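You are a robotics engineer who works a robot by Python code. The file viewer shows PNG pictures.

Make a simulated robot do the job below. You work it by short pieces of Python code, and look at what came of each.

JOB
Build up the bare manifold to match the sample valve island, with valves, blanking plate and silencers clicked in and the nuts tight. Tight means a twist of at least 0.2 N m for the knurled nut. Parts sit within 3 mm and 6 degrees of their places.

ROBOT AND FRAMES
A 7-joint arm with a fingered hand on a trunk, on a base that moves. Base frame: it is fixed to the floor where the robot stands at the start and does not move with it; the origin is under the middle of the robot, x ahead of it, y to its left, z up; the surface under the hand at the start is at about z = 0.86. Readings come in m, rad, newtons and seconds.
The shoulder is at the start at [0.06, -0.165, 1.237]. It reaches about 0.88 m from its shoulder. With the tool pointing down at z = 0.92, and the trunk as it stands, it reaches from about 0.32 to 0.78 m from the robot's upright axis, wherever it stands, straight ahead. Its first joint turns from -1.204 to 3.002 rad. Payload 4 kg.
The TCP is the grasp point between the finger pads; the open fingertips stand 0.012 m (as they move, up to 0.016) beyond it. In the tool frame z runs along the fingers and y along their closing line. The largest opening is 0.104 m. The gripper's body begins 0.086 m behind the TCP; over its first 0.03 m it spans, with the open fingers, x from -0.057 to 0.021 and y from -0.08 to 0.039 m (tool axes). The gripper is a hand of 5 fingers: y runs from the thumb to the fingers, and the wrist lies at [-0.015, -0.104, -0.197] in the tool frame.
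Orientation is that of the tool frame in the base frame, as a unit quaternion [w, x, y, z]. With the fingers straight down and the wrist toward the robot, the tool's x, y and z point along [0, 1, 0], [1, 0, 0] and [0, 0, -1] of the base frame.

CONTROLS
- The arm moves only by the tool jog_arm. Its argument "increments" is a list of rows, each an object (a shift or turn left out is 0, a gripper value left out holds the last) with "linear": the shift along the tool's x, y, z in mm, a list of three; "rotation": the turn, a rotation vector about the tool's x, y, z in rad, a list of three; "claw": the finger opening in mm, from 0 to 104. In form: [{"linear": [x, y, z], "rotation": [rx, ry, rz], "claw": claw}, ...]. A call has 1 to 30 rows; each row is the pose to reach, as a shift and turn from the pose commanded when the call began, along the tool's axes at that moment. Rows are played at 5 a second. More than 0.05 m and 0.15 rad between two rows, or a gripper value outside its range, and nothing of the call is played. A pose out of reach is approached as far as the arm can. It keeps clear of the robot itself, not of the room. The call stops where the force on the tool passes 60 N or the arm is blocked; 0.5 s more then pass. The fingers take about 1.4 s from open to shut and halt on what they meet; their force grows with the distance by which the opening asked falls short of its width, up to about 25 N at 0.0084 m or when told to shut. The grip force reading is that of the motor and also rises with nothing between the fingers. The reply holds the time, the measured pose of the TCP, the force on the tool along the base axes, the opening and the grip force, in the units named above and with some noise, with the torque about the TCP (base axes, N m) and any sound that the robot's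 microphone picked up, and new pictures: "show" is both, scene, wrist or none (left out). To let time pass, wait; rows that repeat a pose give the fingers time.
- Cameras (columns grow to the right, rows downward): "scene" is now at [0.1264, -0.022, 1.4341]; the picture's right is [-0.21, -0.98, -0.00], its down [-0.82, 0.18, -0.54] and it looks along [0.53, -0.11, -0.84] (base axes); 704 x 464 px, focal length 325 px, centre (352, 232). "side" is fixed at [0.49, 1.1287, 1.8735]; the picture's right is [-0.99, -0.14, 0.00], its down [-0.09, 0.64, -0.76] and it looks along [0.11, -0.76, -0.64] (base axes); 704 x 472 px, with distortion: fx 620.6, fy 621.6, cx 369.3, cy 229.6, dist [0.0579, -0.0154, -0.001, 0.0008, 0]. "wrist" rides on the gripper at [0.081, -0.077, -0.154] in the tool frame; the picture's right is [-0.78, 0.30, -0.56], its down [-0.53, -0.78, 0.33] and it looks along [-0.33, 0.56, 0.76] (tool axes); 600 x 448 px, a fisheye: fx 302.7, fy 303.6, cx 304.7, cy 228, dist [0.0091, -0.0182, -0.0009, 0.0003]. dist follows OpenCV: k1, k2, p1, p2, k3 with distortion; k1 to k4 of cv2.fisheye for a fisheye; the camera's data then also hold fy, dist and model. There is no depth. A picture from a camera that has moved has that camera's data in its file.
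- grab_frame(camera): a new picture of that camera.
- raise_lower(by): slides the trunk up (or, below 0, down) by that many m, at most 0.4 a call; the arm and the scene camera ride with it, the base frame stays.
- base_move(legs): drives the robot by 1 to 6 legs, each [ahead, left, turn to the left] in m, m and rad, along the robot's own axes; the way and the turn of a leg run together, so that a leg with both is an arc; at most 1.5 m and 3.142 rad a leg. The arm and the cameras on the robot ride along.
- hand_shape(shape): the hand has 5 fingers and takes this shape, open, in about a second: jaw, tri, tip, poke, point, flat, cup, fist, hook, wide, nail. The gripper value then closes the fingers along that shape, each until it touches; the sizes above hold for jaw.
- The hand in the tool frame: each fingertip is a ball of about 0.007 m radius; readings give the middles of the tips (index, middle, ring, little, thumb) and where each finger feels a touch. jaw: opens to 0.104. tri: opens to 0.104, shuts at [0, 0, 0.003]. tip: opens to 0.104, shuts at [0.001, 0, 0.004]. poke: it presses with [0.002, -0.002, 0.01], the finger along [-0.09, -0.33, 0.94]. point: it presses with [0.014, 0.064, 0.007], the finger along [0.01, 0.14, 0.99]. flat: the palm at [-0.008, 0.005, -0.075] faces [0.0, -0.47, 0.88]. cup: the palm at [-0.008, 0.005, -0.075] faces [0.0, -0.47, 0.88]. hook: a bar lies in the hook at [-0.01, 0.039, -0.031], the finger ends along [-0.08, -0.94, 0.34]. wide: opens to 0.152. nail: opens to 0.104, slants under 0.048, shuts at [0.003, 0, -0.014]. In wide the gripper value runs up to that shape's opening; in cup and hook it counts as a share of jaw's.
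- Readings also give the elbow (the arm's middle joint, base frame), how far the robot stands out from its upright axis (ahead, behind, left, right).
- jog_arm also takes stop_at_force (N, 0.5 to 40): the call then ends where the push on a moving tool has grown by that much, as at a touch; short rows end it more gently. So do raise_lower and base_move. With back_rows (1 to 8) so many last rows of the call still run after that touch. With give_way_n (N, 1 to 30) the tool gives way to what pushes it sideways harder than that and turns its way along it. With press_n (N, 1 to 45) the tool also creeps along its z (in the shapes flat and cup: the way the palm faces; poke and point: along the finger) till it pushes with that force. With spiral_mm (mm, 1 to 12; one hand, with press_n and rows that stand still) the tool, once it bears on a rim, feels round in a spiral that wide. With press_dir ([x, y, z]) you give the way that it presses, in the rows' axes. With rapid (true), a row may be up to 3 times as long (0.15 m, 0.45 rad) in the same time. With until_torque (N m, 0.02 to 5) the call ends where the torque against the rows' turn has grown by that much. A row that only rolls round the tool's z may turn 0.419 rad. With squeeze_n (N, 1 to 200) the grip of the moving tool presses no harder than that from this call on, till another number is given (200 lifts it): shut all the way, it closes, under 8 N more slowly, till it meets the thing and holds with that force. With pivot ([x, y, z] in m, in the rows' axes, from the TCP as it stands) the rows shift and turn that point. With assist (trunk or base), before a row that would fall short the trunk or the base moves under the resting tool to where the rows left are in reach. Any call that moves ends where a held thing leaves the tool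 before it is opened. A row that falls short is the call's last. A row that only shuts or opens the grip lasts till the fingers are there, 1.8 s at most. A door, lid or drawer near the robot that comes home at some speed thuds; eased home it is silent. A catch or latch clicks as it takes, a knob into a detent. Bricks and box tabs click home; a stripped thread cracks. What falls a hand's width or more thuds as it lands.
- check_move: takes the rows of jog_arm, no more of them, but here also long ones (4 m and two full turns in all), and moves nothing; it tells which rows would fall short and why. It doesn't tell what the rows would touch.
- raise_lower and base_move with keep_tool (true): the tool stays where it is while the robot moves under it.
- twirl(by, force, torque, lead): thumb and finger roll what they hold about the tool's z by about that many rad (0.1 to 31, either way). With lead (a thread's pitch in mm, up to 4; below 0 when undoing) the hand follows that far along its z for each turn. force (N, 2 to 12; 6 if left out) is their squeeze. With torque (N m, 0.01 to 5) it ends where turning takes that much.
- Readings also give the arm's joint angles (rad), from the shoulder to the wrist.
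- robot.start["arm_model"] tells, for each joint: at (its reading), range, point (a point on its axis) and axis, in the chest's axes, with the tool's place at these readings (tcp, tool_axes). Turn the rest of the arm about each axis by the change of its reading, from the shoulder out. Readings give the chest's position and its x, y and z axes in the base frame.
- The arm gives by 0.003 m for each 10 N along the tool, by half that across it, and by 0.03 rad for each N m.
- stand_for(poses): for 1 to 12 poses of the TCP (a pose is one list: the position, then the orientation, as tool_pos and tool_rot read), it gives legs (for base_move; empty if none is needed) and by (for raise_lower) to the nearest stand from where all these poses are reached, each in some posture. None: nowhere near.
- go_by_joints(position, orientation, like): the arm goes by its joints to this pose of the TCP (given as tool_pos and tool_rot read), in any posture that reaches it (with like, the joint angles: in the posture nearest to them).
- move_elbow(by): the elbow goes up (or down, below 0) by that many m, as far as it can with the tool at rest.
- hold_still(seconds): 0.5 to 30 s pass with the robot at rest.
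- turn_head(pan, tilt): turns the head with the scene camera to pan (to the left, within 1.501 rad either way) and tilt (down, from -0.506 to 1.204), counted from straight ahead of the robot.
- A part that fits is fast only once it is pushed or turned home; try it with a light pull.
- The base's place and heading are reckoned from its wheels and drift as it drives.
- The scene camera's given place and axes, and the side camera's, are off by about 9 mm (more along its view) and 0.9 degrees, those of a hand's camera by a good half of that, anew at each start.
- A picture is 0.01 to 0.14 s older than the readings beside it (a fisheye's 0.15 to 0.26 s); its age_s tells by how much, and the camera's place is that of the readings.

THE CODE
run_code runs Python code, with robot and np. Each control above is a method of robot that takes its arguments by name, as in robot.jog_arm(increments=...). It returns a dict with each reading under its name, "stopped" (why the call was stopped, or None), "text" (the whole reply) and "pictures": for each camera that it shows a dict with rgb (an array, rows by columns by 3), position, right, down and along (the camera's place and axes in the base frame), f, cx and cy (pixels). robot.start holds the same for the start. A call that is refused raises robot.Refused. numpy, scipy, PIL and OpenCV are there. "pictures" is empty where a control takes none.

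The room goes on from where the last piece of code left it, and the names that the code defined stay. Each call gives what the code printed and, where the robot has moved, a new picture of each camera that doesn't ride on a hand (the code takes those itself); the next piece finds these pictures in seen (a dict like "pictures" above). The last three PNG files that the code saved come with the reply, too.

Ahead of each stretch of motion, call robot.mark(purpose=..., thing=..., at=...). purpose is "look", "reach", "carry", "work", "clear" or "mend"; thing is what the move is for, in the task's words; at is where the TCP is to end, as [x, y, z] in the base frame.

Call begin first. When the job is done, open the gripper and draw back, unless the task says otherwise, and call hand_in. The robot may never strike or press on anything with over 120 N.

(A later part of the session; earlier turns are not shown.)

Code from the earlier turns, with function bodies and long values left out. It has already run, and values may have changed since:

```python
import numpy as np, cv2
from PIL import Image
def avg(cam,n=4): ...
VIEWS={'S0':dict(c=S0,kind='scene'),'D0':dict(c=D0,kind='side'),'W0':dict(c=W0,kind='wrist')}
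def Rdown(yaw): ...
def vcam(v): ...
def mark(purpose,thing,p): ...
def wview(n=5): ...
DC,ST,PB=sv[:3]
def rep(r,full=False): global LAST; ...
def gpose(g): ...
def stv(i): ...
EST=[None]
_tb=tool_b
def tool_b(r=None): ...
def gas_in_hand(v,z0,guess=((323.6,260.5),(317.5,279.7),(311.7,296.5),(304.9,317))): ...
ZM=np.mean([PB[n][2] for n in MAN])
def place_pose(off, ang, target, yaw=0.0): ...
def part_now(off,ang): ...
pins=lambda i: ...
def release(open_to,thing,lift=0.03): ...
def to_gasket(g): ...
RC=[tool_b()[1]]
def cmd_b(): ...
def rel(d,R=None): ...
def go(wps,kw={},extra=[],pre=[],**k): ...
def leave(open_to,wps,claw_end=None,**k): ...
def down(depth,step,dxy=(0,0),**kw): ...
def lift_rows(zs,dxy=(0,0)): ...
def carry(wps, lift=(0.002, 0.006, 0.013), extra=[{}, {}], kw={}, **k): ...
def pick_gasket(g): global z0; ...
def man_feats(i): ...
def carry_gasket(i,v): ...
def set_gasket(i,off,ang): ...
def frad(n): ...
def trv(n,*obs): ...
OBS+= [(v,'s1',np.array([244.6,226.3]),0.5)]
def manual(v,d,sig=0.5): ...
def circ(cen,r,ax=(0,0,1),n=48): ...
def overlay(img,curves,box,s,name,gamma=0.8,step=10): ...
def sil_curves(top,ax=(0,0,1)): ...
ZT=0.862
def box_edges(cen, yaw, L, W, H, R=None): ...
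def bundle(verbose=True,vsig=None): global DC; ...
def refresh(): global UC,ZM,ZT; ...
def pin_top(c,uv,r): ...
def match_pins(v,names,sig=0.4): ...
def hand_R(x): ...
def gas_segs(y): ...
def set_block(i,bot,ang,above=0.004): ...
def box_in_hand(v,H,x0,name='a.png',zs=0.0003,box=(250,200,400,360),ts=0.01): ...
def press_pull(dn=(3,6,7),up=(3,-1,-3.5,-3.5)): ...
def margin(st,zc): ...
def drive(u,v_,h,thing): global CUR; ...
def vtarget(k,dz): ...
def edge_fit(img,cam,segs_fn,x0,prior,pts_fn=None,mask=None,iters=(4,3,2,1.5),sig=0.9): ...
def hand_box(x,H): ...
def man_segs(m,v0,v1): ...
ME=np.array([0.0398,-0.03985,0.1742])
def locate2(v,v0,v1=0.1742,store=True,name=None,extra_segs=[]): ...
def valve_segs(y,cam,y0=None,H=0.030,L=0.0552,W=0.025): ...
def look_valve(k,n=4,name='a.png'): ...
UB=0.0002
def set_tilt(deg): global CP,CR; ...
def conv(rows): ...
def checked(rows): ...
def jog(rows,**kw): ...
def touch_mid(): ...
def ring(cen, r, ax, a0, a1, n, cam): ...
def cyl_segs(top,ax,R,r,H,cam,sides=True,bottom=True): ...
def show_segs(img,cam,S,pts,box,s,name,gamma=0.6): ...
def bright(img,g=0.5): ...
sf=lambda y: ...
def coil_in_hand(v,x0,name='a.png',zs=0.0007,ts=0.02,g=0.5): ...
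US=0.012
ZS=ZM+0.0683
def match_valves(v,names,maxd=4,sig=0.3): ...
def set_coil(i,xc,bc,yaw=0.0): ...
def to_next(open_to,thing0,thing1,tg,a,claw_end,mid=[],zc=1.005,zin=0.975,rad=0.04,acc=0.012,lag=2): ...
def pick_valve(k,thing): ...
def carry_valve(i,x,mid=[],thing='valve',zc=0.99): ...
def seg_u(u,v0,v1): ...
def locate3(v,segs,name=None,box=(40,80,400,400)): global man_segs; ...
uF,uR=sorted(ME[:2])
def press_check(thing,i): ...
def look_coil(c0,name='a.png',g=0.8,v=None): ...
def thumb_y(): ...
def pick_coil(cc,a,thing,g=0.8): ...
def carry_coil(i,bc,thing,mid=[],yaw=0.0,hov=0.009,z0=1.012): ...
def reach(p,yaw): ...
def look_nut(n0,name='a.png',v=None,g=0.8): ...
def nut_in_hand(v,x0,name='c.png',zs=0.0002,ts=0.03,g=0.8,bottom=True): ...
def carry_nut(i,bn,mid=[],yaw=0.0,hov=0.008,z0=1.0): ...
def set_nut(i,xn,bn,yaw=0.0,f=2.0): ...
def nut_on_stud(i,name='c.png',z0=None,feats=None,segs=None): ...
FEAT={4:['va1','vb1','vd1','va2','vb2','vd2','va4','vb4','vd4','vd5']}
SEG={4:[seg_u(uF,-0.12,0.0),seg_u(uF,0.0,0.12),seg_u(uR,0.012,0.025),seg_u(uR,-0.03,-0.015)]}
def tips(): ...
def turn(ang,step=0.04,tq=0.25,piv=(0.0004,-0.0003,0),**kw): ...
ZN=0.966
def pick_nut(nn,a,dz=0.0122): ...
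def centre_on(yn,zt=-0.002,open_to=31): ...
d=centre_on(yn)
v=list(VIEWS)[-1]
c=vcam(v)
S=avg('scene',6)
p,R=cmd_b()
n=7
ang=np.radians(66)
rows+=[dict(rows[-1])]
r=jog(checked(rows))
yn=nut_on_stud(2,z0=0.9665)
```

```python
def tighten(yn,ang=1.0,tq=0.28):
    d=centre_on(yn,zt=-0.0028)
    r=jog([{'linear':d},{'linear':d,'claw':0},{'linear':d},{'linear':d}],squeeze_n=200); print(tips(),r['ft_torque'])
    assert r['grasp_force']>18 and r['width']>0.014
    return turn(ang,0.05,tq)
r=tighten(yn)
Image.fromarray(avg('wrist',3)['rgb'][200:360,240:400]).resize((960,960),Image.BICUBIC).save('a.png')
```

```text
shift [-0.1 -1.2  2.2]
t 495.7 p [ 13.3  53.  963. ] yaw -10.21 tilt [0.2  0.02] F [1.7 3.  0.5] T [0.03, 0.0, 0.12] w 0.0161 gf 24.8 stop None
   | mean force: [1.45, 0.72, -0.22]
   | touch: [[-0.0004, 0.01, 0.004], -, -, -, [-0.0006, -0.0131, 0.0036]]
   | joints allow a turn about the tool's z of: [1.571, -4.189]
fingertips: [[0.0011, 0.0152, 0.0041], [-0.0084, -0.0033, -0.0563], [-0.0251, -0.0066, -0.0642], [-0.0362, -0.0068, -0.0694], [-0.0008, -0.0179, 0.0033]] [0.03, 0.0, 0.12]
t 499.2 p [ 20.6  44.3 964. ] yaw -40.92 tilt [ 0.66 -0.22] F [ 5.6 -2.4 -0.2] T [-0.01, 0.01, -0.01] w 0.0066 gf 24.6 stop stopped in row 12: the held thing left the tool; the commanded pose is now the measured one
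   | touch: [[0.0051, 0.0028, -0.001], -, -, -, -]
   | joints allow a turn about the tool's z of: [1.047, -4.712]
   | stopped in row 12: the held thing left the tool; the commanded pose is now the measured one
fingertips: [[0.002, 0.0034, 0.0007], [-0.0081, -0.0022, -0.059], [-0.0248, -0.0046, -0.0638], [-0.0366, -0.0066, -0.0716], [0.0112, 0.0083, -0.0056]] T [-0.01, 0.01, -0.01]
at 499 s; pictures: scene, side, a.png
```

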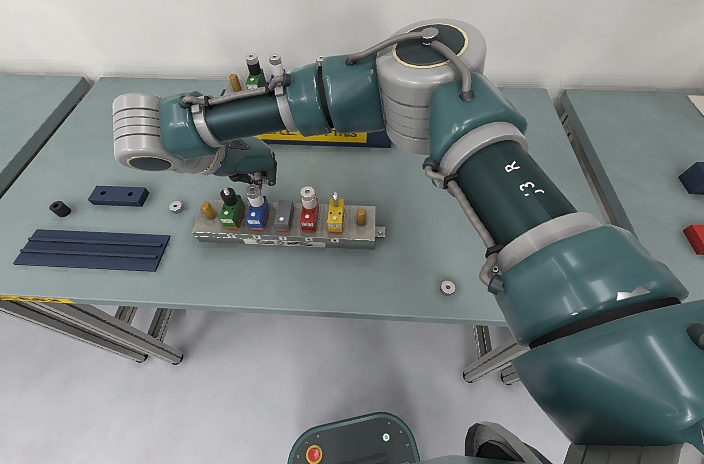

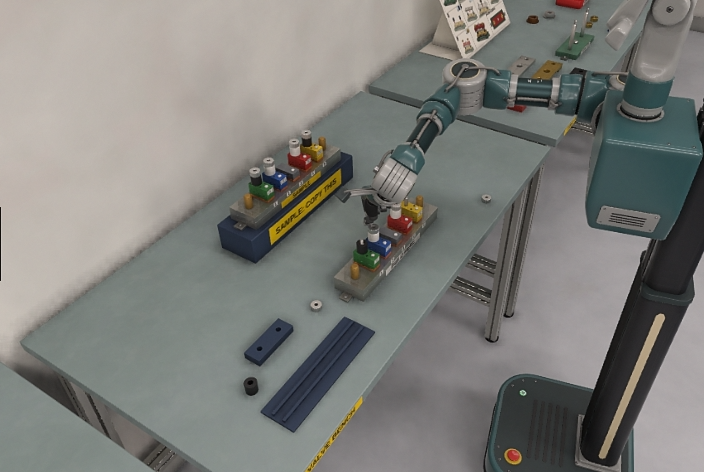

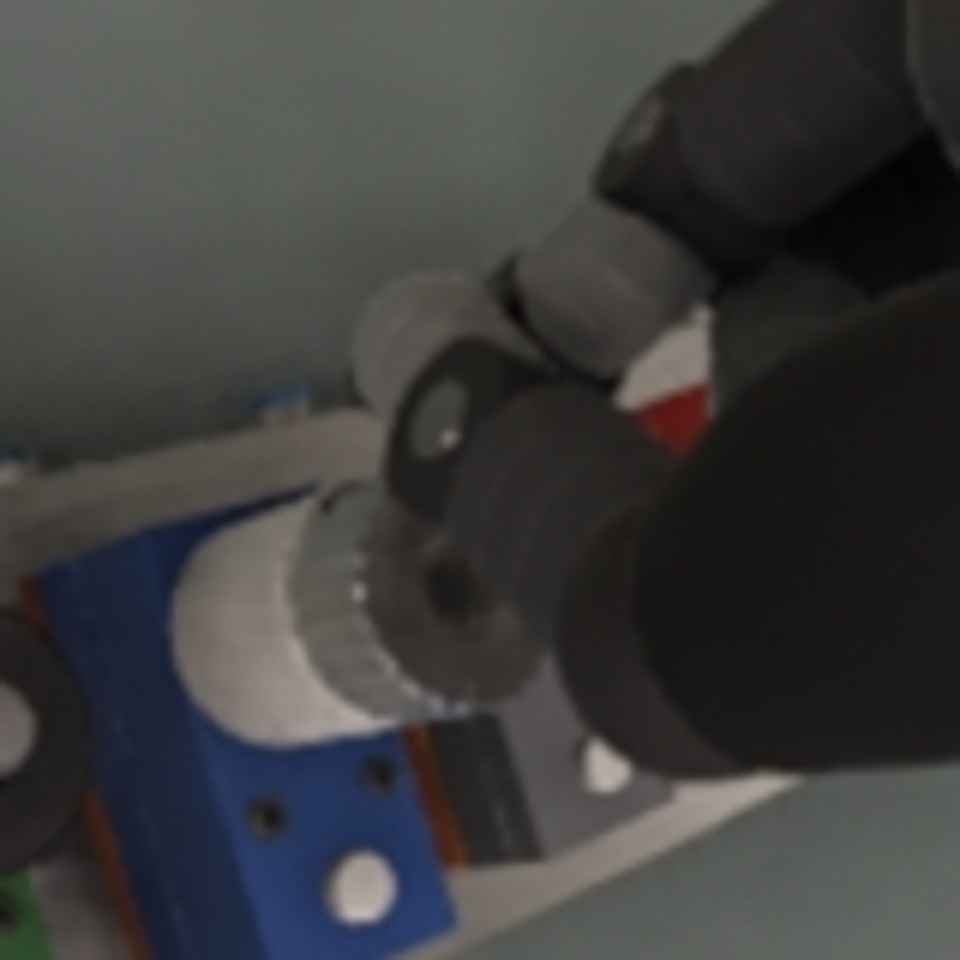

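```python
a=np.radians(-10); p,R=cmd_b(); tp=np.array([UB+US,stv(2),ZN-0.003])-Rdown(a)@[0.0004,0,0]
mark('mend','knurled nut',tp)
rows=[{'linear':[0,2,-4]},{'linear':[0,3,-12]},{'linear':[0,3,-17]},{'linear':[0,3,-17],'claw':36}]
r=jog(rows); print(tips())
r=go([(tp+[0,0,0.018],a,0.002),(tp,a)],vmax=0.012,wmax=0.13,acc=0.005,extra=[{},{}],claw=[(0,36),(0.8,36),(1,33)]); print(tips())
FEAT[2]=['va1','vb1','vd1','va2','vd2','vd4']
yn=nut_on_stud(2,z0=0.966)
Image.fromarray(vcam(list(VIEWS)[-1])['rgb']).resize((1200,896)).save('b.png')
```

```text
t 501.5 p [ 21.3  45.4 980.3] yaw -40.89 tilt [ 0.45 -0.15] F [ 0.   0.1 -0.4] T [0.0, 0.02, -0.01] w 0.0365 gf 0.1 stop None
   | joints allow a turn about the tool's z of: [1.047, -4.712]
fingertips: [[0.0001, 0.0254, 0.0034], [-0.0088, -0.0028, -0.047], [-0.0249, -0.0074, -0.0566], [-0.0358, -0.0082, -0.0611], [0.0011, -0.0263, 0.003]]
t 503.6 p [ 10.3  50.2 963.7] yaw -10.09 tilt [0.08 0.07] F [-0.5 -0.4 -0.1] T [0.0, 0.01, -0.01] w 0.0312 gf 0.0 stop None
   | mean force: [-0.18, 0.3, 0.14]
   | joints allow a turn about the tool's z of: [1.571, -4.189]
fingertips: [[0.0006, 0.0238, 0.0055], [-0.0082, -0.0037, -0.0476], [-0.0249, -0.0074, -0.0566], [-0.0358, -0.0082, -0.0611], [0.0009, -0.0242, 0.003]]
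W89 seen [ 11.2  48.4 961.7] yaw -9.78 tilt [-0.05 -0.1 ] n 6 rms 0.51 d [ 0.2  0.1  1.5  0.6 -0.1 -6.5]
{'va1': [0.5, -0.4], 'vb1': [0.1, -0.1], 'vd1': [-0.6, 1.3], 'va2': [0.1, -0.1], 'vd2': [-0.2, 0.7], 'vd4': [-0.0, 0.1]}
W89 seen2 [ 11.2  48.4 961.9] yaw -9.95 tilt [ 0.04 -0.  ] edge 0.19 n 139 pts 0.51 d [ 0.5  0.   1.4  0.5 -0.1 -2.8]
nut top [ 12.2  50.  965.9] gap to coil 0.7 tilt [-0.1 -0.9] e 0.20
nut top in hand [ 1.8  0.6 -4. ]
at 504 s; pictures: scene, side, c.png, b.png
```

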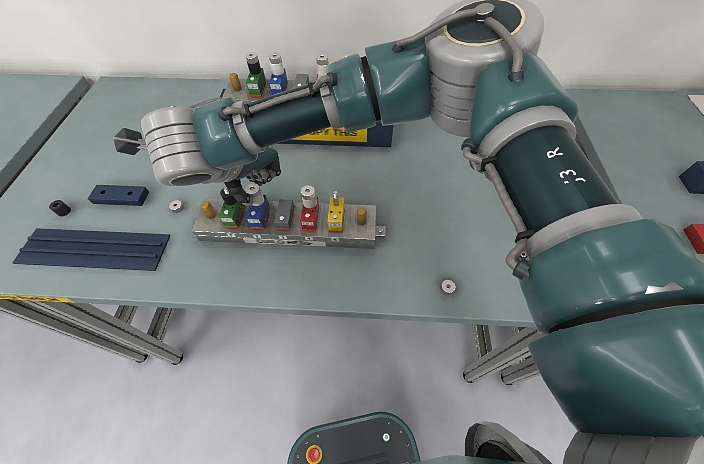

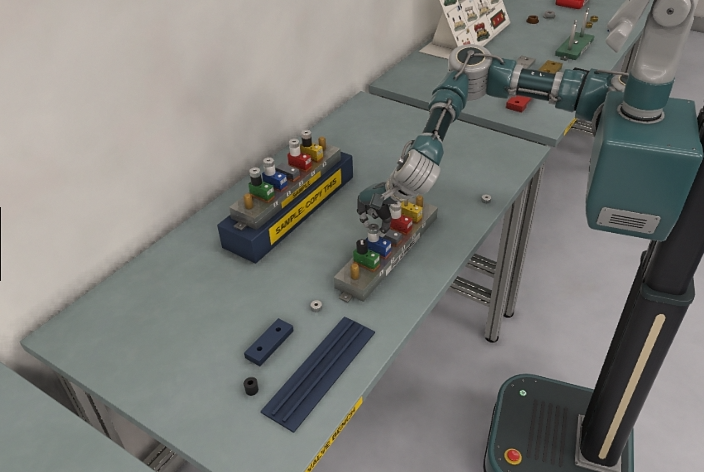

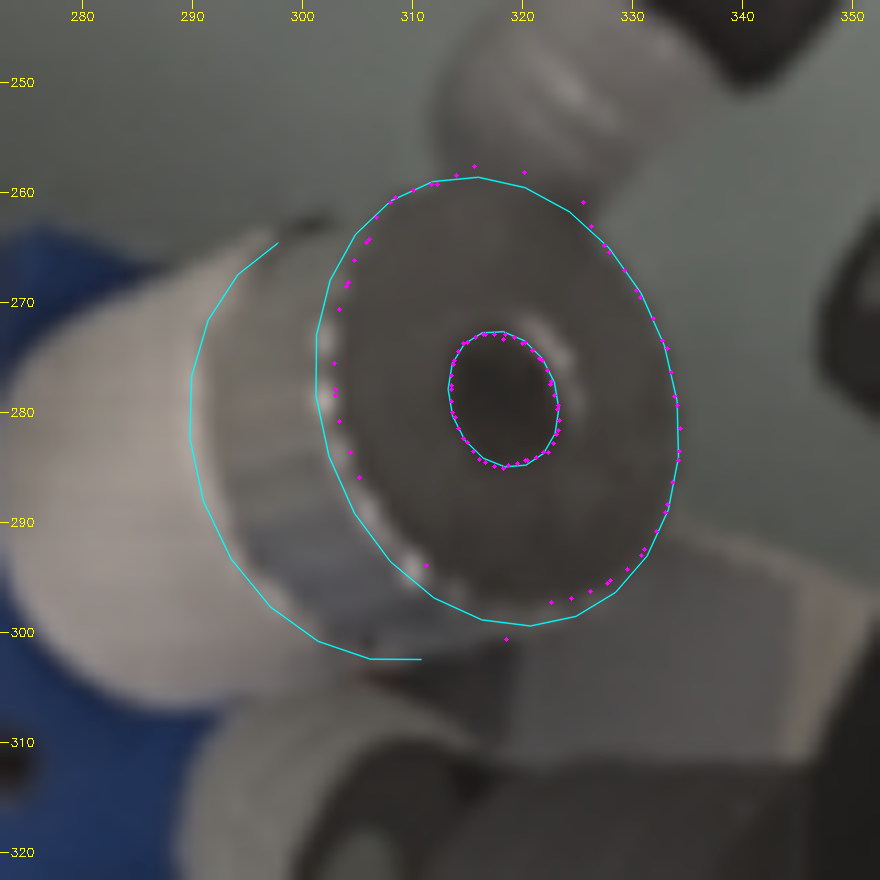

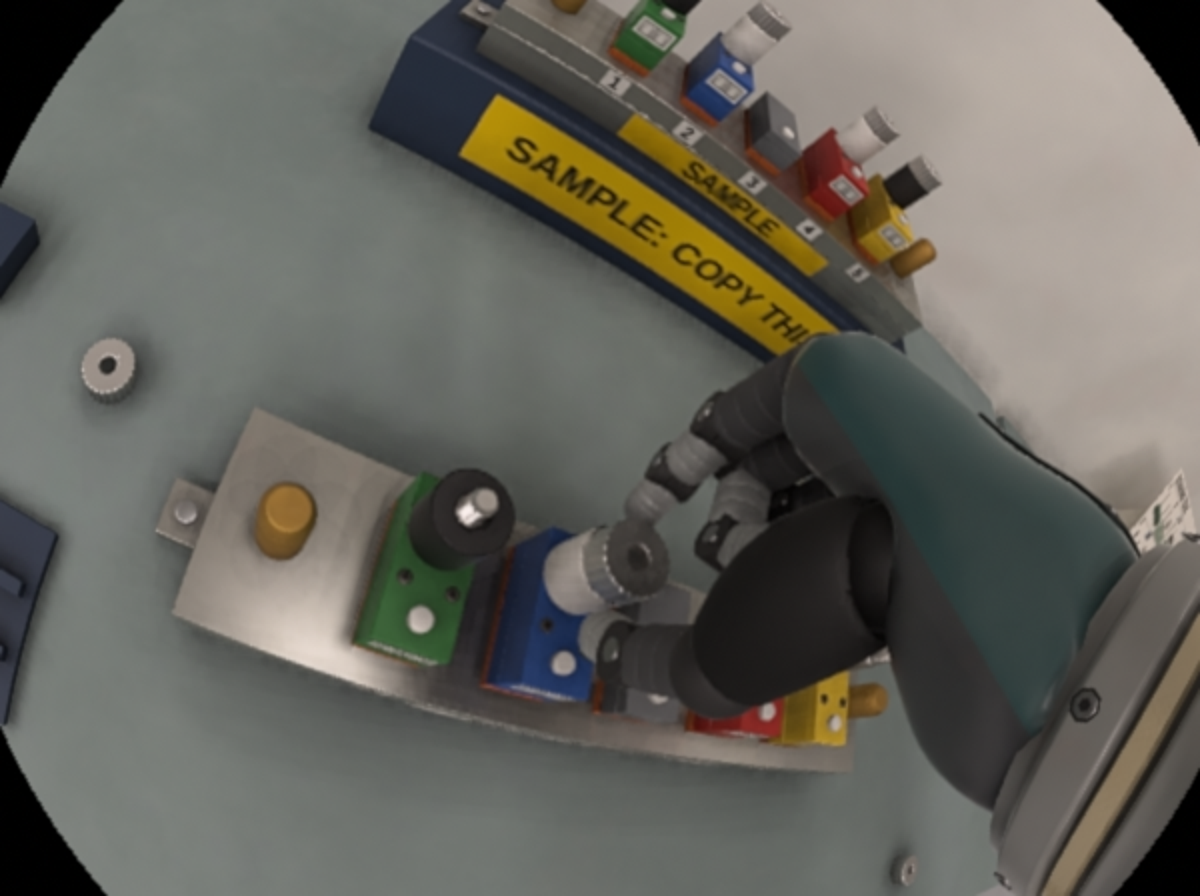

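```python
def grip_nut(yn,zt=-0.0024):
    d=centre_on(yn,zt=zt)
    r=jog([{'linear':d},{'linear':d},{'linear':d,'claw':0},{'linear':d},{'linear':d}],squeeze_n=200); print(tips(),r['ft_torque'])
    assert r['grasp_force']>18 and r['width']>0.014
    return r['ft_torque'][2]
mark('work','knurled nut',(UB+US,stv(2),ZN-0.0024))
T0=grip_nut(yn)
r=turn(0.33,0.03,max(0.03,0.27-T0))
Image.fromarray(avg('wrist',3)['rgb'][200:360,240:400]).resize((960,960),Image.BICUBIC).save('a.png')
```

```text
shift [ 1.4  0.8 -1.6]
t 505.8 p [ 12.4  50.7 963.3] yaw -10.04 tilt [ 0.13 -0.01] F [ 0.3  0.5 -0.3] T [-0.05, -0.02, -0.01] w 0.0167 gf 25.5 stop None
   | mean force: [0.3, -0.07, -0.11]
   | touch: [[-0.0003, 0.0122, 0.0042], -, -, -, [-0.0003, -0.0122, 0.0031]]
   | joints allow a turn about the tool's z of: [1.571, -4.189]
fingertips: [[0.0001, 0.0157, 0.0045], [-0.0082, -0.003, -0.0546], [-0.0246, -0.0062, -0.0638], [-0.0357, -0.0072, -0.068], [-0.0004, -0.0169, 0.0034]] [-0.05, -0.02, -0.01]
t 508.5 p [ 11.7  49.5 963.8] yaw -28.64 tilt [-0.02 -0.16] F [-1.2 -3.2  0.8] T [0.0, 0.0, 0.17] w 0.0159 gf 25.1 stop None
   | touch: [[0.0006, 0.0106, 0.0041], -, -, -, [-0.0009, -0.013, 0.0012]]
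   | joints allow a turn about the tool's z of: [1.222, -4.538]
fingertips: [[0.0015, 0.0148, 0.0039], [-0.0078, -0.0019, -0.0593], [-0.0251, -0.0046, -0.0655], [-0.0373, -0.0058, -0.071], [-0.0031, -0.0168, 0.0013]] T [0.0, 0.0, 0.17]
at 509 s; pictures: scene, side, a.png
```

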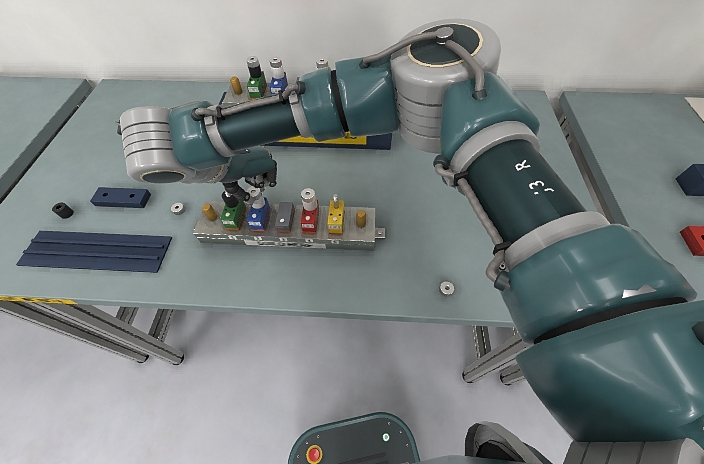

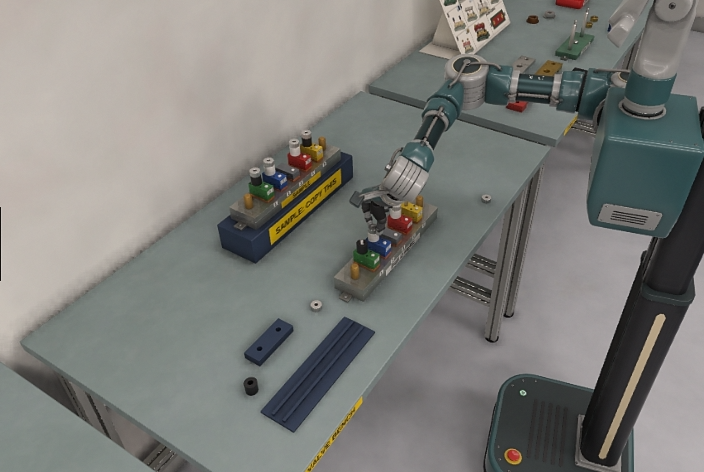

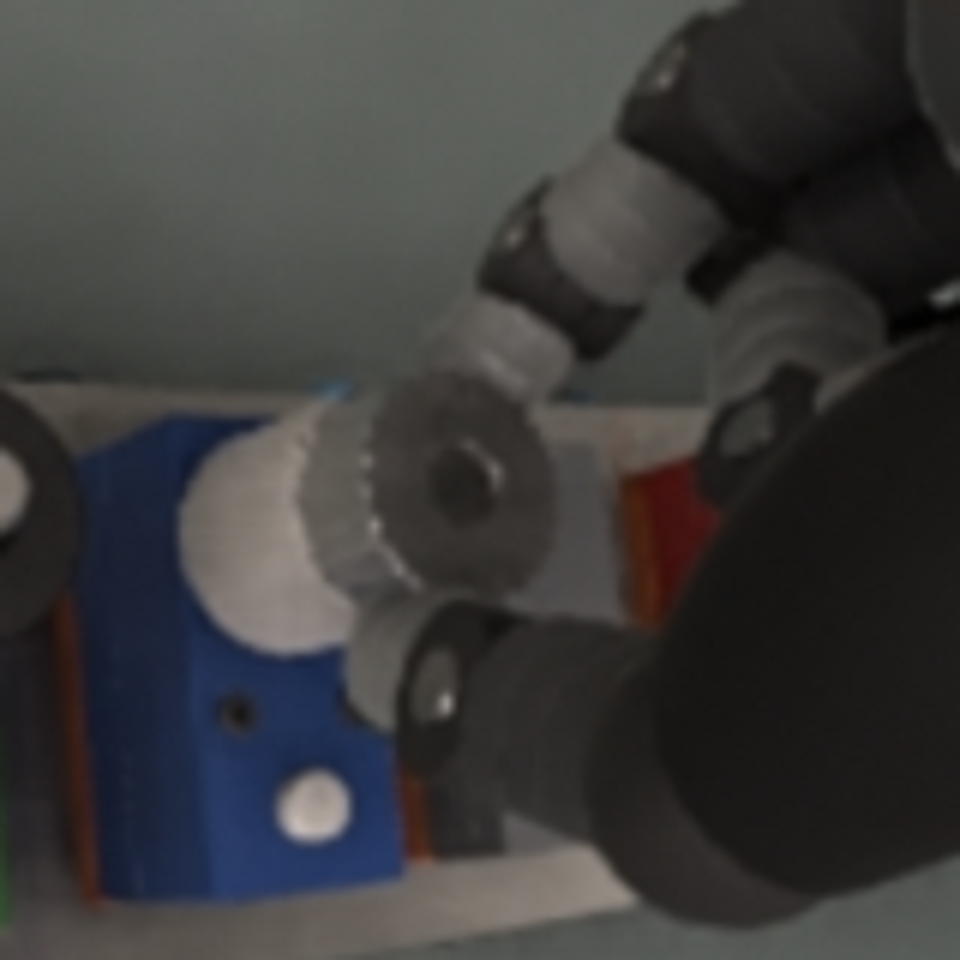

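```python
r=robot.hold_still(seconds=1.0); rep(r); print(tips(),r['ft_torque'])
print({k:r[k] for k in r if k not in('text','pictures')})
```

```text
t 509.5 p [ 11.4  48.9 964. ] yaw -28.58 tilt [-0.06 -0.2 ] F [-2.3 -3.4 -0.2] T [-0.05, -0.04, 0.23] w 0.0159 gf 24.8 stop None
   | mean force: [-2.25, -2.55, 0.01]
   | touch: [[0.0012, 0.011, 0.0034], -, -, -, [0.0002, -0.0125, 0.0034]]
fingertips: [[0.0015, 0.0148, 0.0039], [-0.0078, -0.0019, -0.0593], [-0.0251, -0.0046, -0.0655], [-0.0373, -0.0058, -0.071], [-0.0018, -0.0164, 0.0029]] [-0.05, -0.04, 0.23]
{'stopped': None, 'time': 509.5, 'tool_pos': [0.629, 0.0529, 0.964], 'tool_rot': [0.001, 0.95, 0.313, -0.003], 'force': [-3.5, -2.1, -0.2], 'mean force': [-2.25, -2.55, 0.01], 'ft_torque': [-0.05, -0.04, 0.23], 'width': 0.0159, 'grasp_force': 24.8, 'shape': 'tip', 'fingertips': [[0.0015, 0.0148, 0.0039], [-0.0078, -0.0019, -0.0593], [-0.0251, -0.0046, -0.0655], [-0.0373, -0.0058, -0.071], [-0.0018, -0.0164, 0.0029]], 'touch': [[0.0012, 0.011, 0.0034], None, None, None, [0.0002, -0.0125, 0.0034]], 'joint angles': [1.571, 0.045, -1.775, 1.513, 1.072, -1.772, 2.222], 'elbow': [0.446, -0.1618, 1.228], 'trunk travel left (down, up)': [-0.726, 0.184], 'robot x, y, heading': [0.0799, 0.0619, -0.181], 'stands out': [0.585, 0.24, 0.24, 0.24], 'chest position': [0.0839, 0.0629, 1.2311], 'chest axes': [[0.984, -0.1781, -0.0026], [0.1781, 0.984, 0.0013], [0.0023, -0.0018, 1.0]], 'head pan, tilt': [-0.208, 0.998]}
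at 510 s; pictures: scene, side
```

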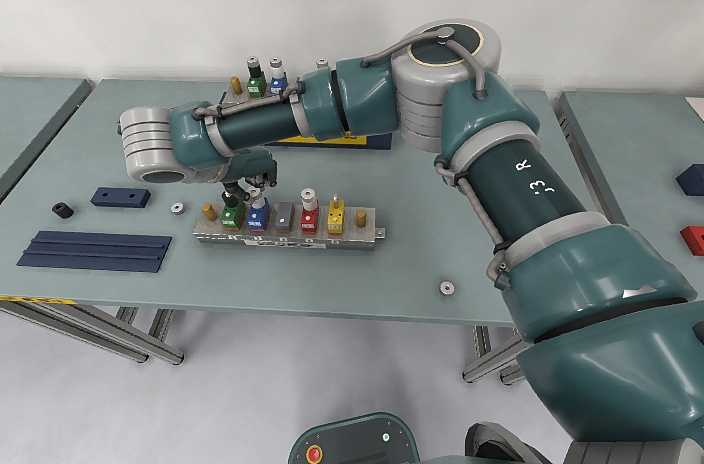

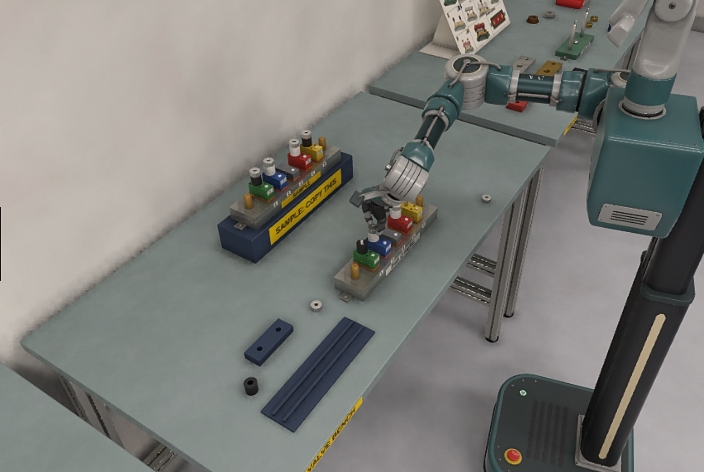

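```python
r=turn(0.10,0.0125,0.07)
Ts=[r['ft_torque'][2]]
r=robot.hold_still(seconds=0.5); rep(r); print(tips(),r['ft_torque'])
```

```text
t 511.4 p [ 10.4  50.6 963.6] yaw -34.18 tilt [-0.16 -0.12] F [ 0.1 -0.9  0.5] T [-0.03, -0.01, 0.23] w 0.0158 gf 25.2 stop None
   | touch: [[0.0009, 0.0115, 0.0051], -, -, -, [0.0022, -0.0122, 0.0026]]
   | joints allow a turn about the tool's z of: [1.047, -4.538]
fingertips: [[0.0015, 0.0148, 0.0039], [-0.0078, -0.0019, -0.0593], [-0.0251, -0.0046, -0.0655], [-0.0373, -0.0058, -0.071], [0.0004, -0.0175, 0.002]] T [-0.03, -0.01, 0.23]
t 511.9 p [ 10.4  50.7 963.6] yaw -34.23 tilt [-0.16 -0.11] F [-0.5 -1.7  0.3] T [-0.03, -0.04, 0.21] w 0.0158 gf 24.5 stop None
   | mean force: [-0.48, -1.63, -0.27]
   | touch: [[0.0, 0.0122, 0.0038], -, -, -, [0.0004, -0.0121, 0.0025]]
fingertips: [[0.0015, 0.0148, 0.0039], [-0.0078, -0.0019, -0.0593], [-0.0251, -0.0046, -0.0655], [-0.0373, -0.0058, -0.071], [0.0004, -0.0175, 0.002]] [-0.03, -0.04, 0.21]
at 512 s; pictures: scene, side
```

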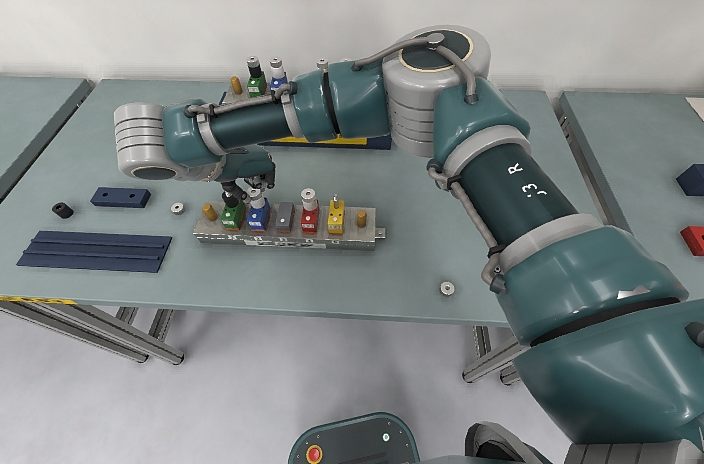

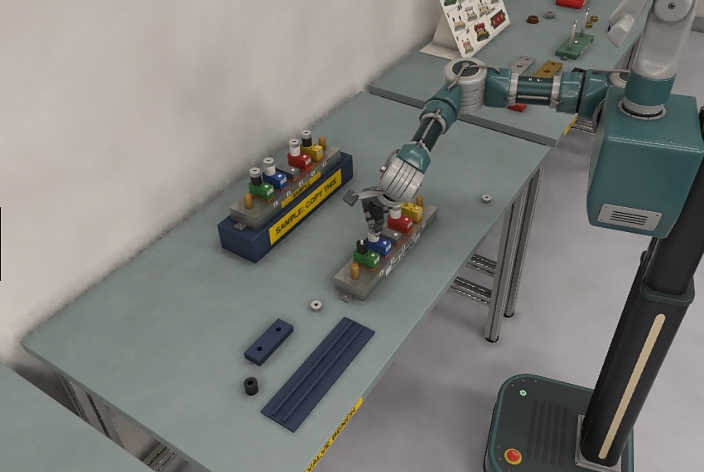

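```python
I0=avg('wrist',6)['rgb']
r=turn(0.30,0.02,0.08)
I1=avg('wrist',6)['rgb']
Image.fromarray(np.hstack([np.array(Image.fromarray(np.clip(bright(I[245:325,275:345],0.6),0,255).astype(np.uint8)).resize((700,800),Image.BICUBIC)) for I in (I0,I1)])).save('a.png')
```

```text
t 514.6 p [ 12.5  51.4 965.6] yaw -42.86 tilt [-0.07  0.01] F [ 1.4  0.8 -0.4] T [-0.02, -0.04, 0.29] w 0.0162 gf 24.5 stop stopped in row 9: the torque grew by the amount asked; the commanded pose is now the measured one
   | touch: [[0.0002, 0.0126, 0.0041], -, -, -, [0.0001, -0.0131, 0.0033]]
   | joints allow a turn about the tool's z of: [1.047, -4.712]
   | stopped in row 9: the torque grew by the amount asked; the commanded pose is now the measured one
fingertips: [[-0.0009, 0.0158, 0.0033], [-0.0078, -0.0019, -0.0593], [-0.0251, -0.0046, -0.0655], [-0.0373, -0.0058, -0.071], [-0.0012, -0.0173, 0.0032]] T [-0.02, -0.04, 0.29]
at 515 s; pictures: scene, side, a.png
```

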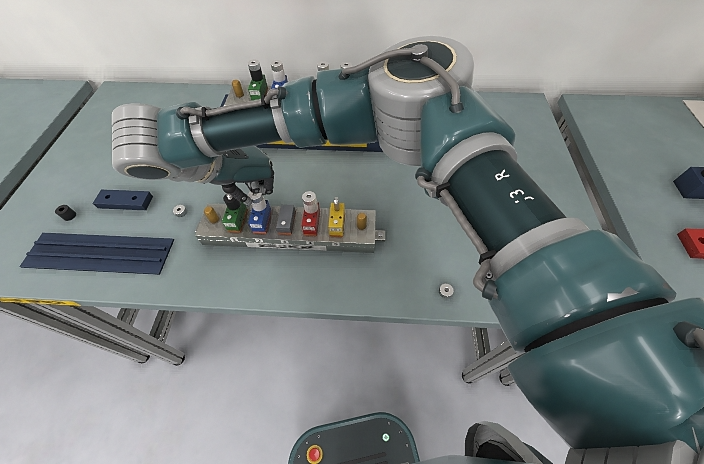

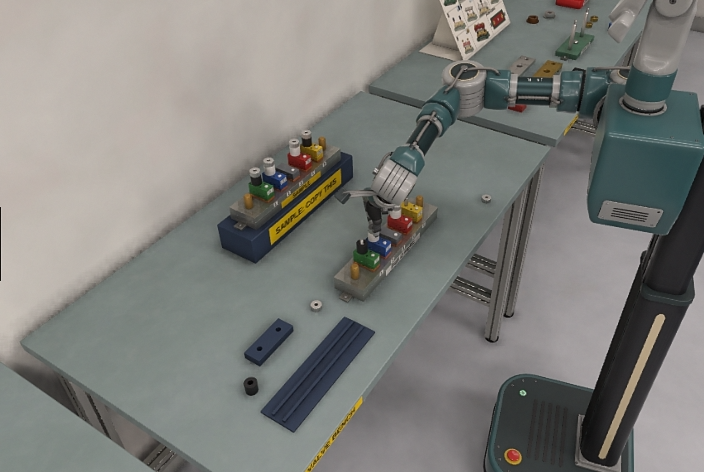

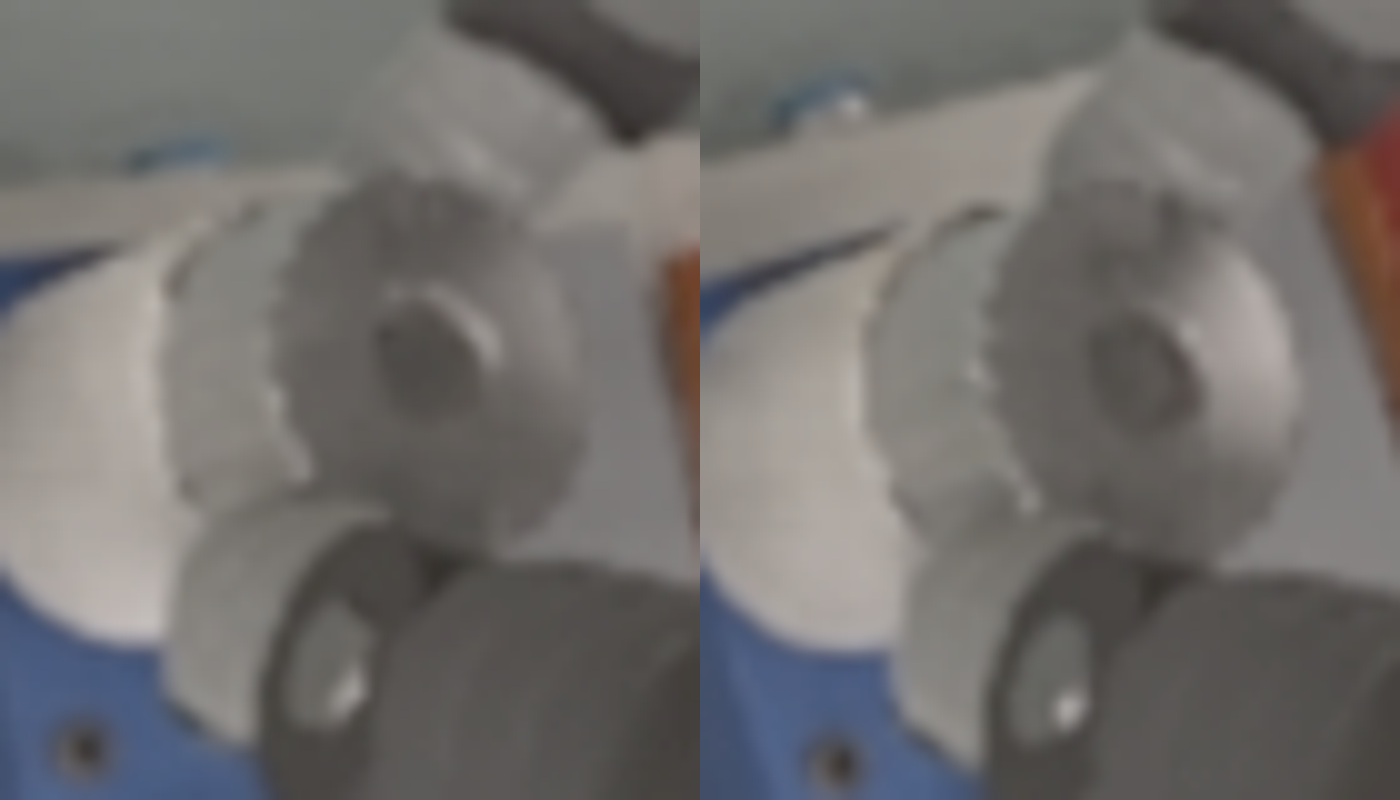

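```python
a=np.radians(35); n0=PB['nA'].copy(); tg=np.r_[n0[:2],0.893]
r=to_next(34,'knurled nut','knurled nut',tg,a,38,zc=1.005,zin=0.99,rad=0.03)
nn=look_nut(n0)
Image.fromarray(vcam(list(VIEWS)[-1])['rgb']).resize((1200,896)).save('b.png')
```

```text
20
t 520.5 p [ 40.9 244.6 890.5] yaw 34.36 tilt [ 0.35 -0.05] F [-0.7  0.1 -0.7] T [0.05, -0.02, -0.01] w 0.0359 gf 0.1 stop None
   | mean force: [0.14, 0.3, 0.14]
   | joints allow a turn about the tool's z of: [0.349, -0.873]
nut [ 39.2 247.  871.4] off [1.2 1.4 0.2] R [12.6   3.83] e 0.13
at 520 s; pictures: scene, side, a.png, b.png
```

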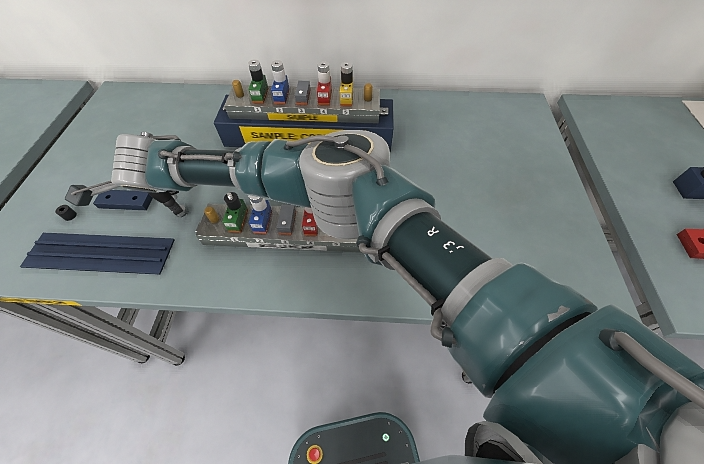

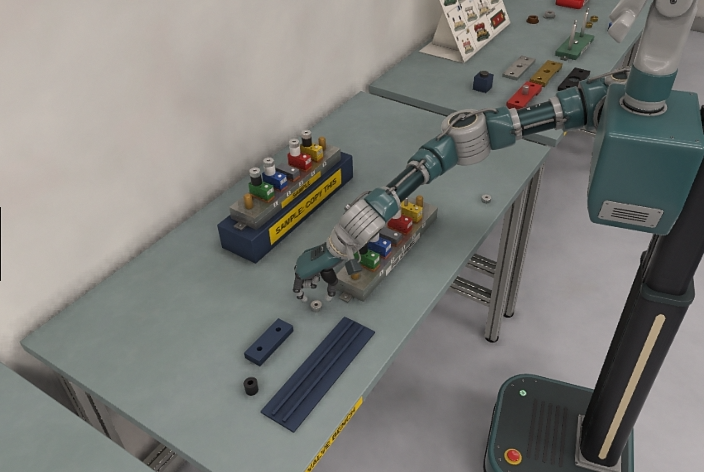

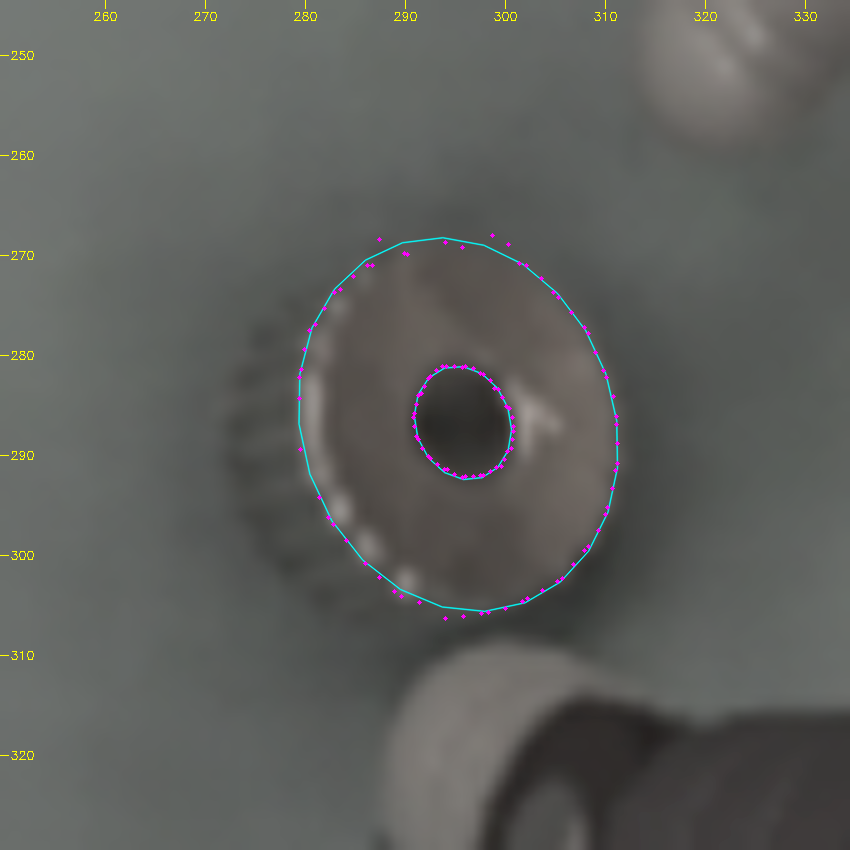

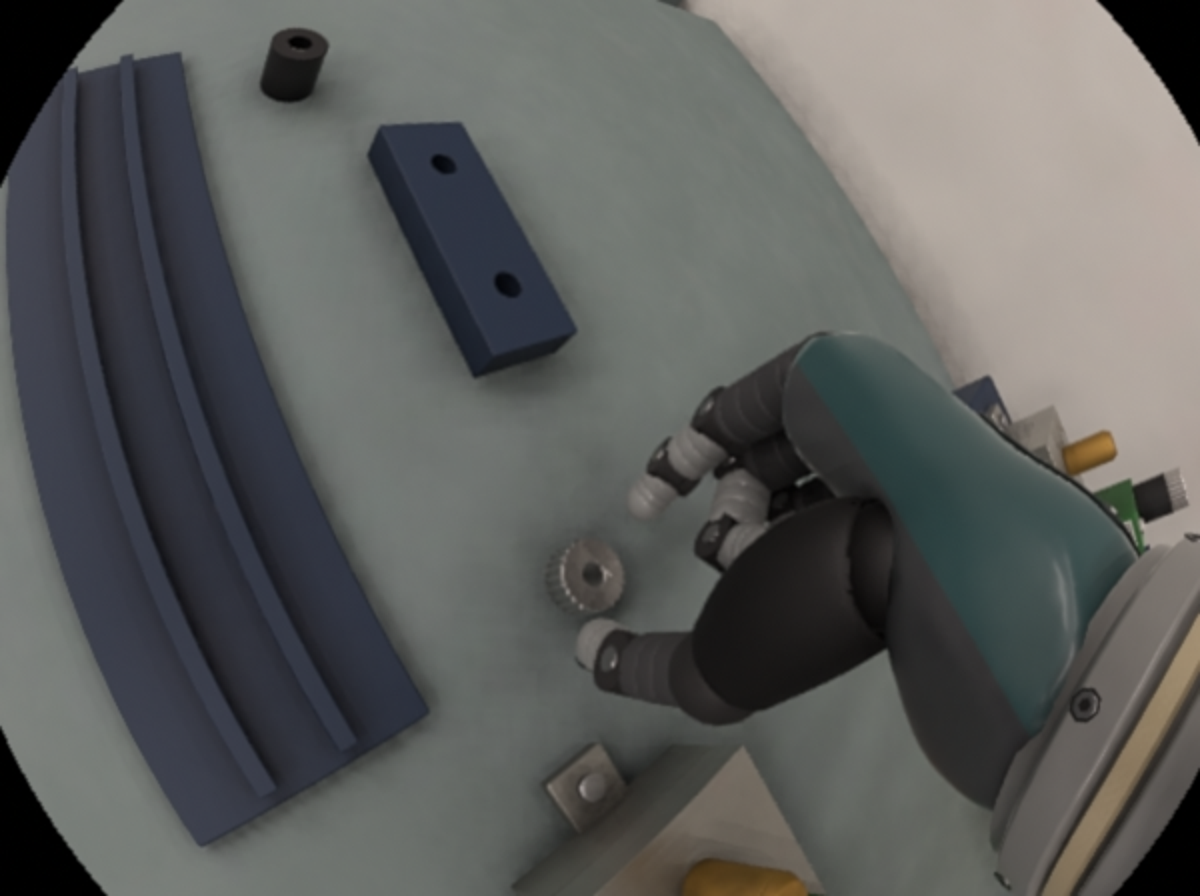

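```python
def pick_nut(nn,a,dz=0.011):
    tg=np.r_[nn[:2],ZT+dz]-Rdown(a)@[0.0003,0,0]; mark('reach','knurled nut',tg)
    go([(tg+[0,0,0.013],a,0.004),(tg,a)],vmax=0.006,acc=0.004,claw=[(0,38),(0.5,38),(1,33)],extra=[{},{'claw':0},{},{}],kw=dict(squeeze_n=9))
    print(tips())
    v=wview(5); return nut_in_hand(v,[0.0003,0,tool_b()[0][2]-nn[2]],ts=0.01)
xn,bn=pick_nut(nn,a)
```

```text
t 523.2 p [ 39.1 247.4 872.4] yaw 34.46 tilt [-0.24 -0.06] F [0.7 1.  0.3] T [0.0, 0.05, 0.02] w 0.0195 gf 3.9 stop None
   | mean force: [0.01, -0.15, 0.14]
   | touch: [[-0.0012, 0.0105, 0.0042], -, -, -, [-0.0014, -0.0139, 0.0032]]
   | joints allow a turn about the tool's z of: [0.349, -0.873]
fingertips: [[-0.0005, 0.0164, 0.004], [-0.0086, -0.0026, -0.0551], [-0.025, -0.0065, -0.0616], [-0.0363, -0.0074, -0.0678], [-0.0005, -0.0203, 0.0026]]
nut top [-1.07 -1.72  1.07] tilt [-0.14  0.04] bottom [-1.04 -1.73 12.37] e 0.38 127
at 523 s; pictures: scene, side, c.png
```

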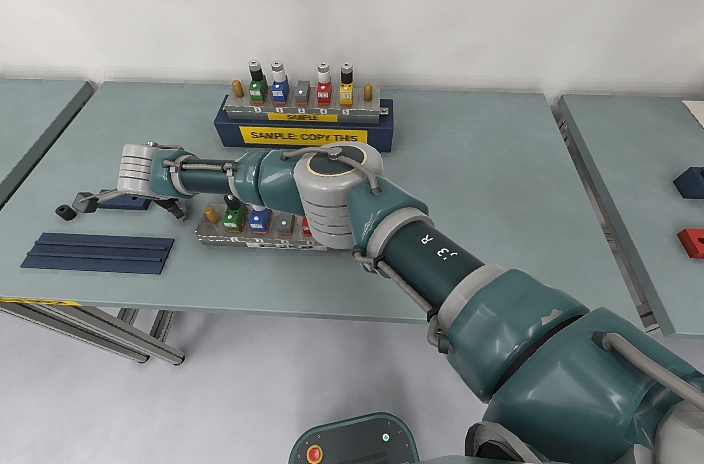

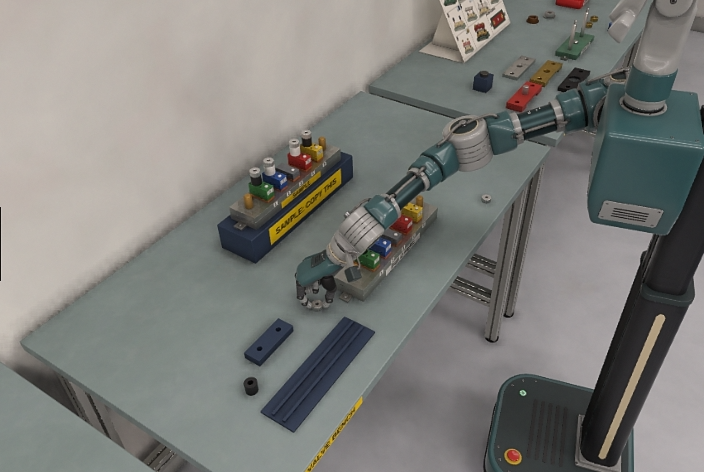

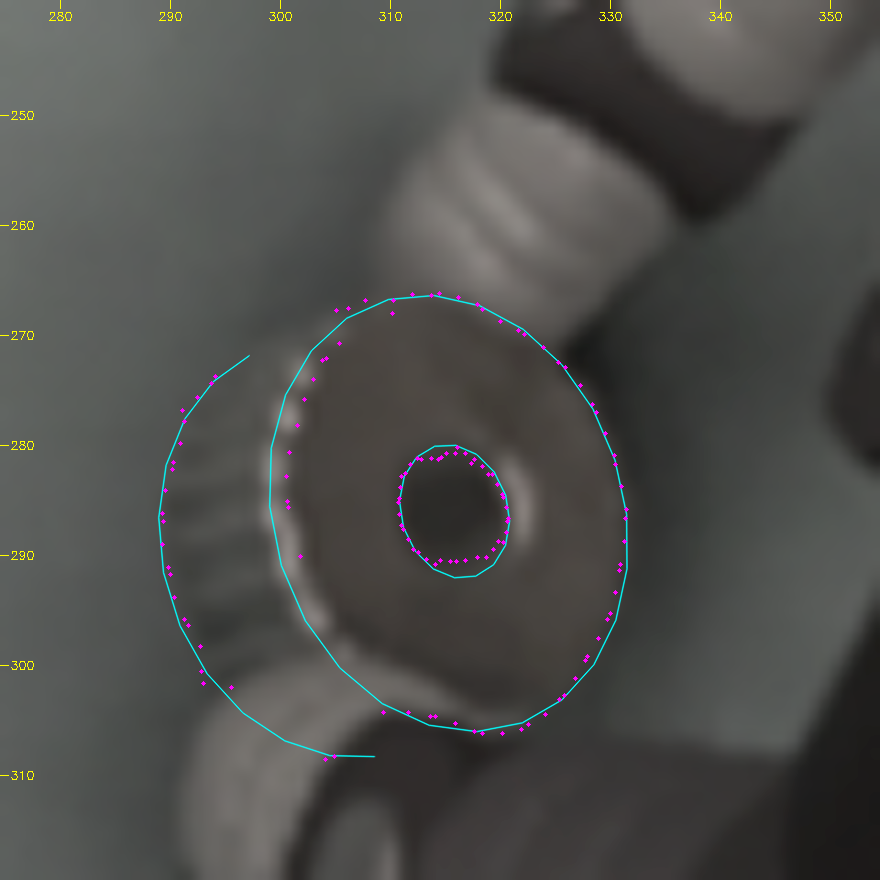

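```python
YW=np.radians(30)
v=carry_nut(1,bn,yaw=YW,z0=1.003)
xn,bn=nut_in_hand(v,xn[:3],ts=0.01); print(tips(),touch_mid())
c=vcam(v); Image.fromarray(c['rgb']).resize((1200,896)).save('b.png')
FEAT[1]=['va1','vb1','vd1','va2','vb2','vd2','vd4']; SEG[1]=[seg_u(uF,-0.05,0.05),seg_u(uF,0.05,0.17),seg_u(uR,0.135,0.172),(np.array([-0.038,ME[2],ZM]),np.array([0.038,ME[2],ZM]))]
match_valves(v,FEAT[1],maxd=6); locate3(v,SEG[1],name='a.png',box=(100,120,440,440))
print(part_now(bn,0),part_now(xn[:3],0),'target',UB+US,stv(1),ZS)
```

```text
t 527.2 p [ 12.8 101.5 984.8] yaw 30.03 tilt [0.17 0.3 ] F [ 0.6 -0.4 -1. ] T [0.03, -0.03, 0.01] w 0.0195 gf 4.2 stop None
   | mean force: [-0.07, 0.08, -0.47]
   | touch: [[-0.0016, 0.0111, 0.003], -, -, -, [-0.0008, -0.0143, 0.0028]]
   | joints allow a turn about the tool's z of: [1.92, -2.443]
nut top [-1.26 -1.44  1.13] tilt [-0.12  0.24] bottom [-1.24 -1.49 12.43] e 0.24 132
fingertips: [[-0.0005, 0.0164, 0.004], [-0.008, -0.0027, -0.0561], [-0.0243, -0.0054, -0.0627], [-0.0363, -0.0063, -0.0692], [-0.0005, -0.0203, 0.0026]] -0.0015999999999999999
skip va1 [251.755  304.4438] [250.271 298.548]
skip vb1 [263.8847 322.6892] [261.9481 316.9172]
skip vd1 [247.4374 321.9261] [244.6657 316.0137]
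skip vb2 [300.5281 374.7359] [307.4764 381.3154]
numpy/_core/fromnumeric.py:3860: RuntimeWarning: Mean of empty slice.
  return _methods._mean(a, axis=axis, dtype=dtype,
numpy/_core/_methods.py:144: RuntimeWarning: invalid value encountered in scalar divide
  ret = ret.dtype.type(ret / rcount)
Traceback (most recent call last):
  File "code152", line 6, in <module>
    match_valves(v,FEAT[1],maxd=6); locate3(v,SEG[1],name='a.png',box=(100,120,440,440))
    ~~~~~~~~~~~~^^^^^^^^^^^^^^^^^^
  File "code105", line 9, in match_valves
    q=blob(c,uv,r,1 if dot else -1,ch,it=6)
  File "code7", line 10, in blob
    bg=np.median(p[(d>r)&(d<r+1.5)]); pk=p[d<=r].max()
                                         ~~~~~~~~~~~^^
ValueError: zero-size array to reduction operation maximum which has no identity
at 527 s; pictures: scene, side, c.png, b.png
```

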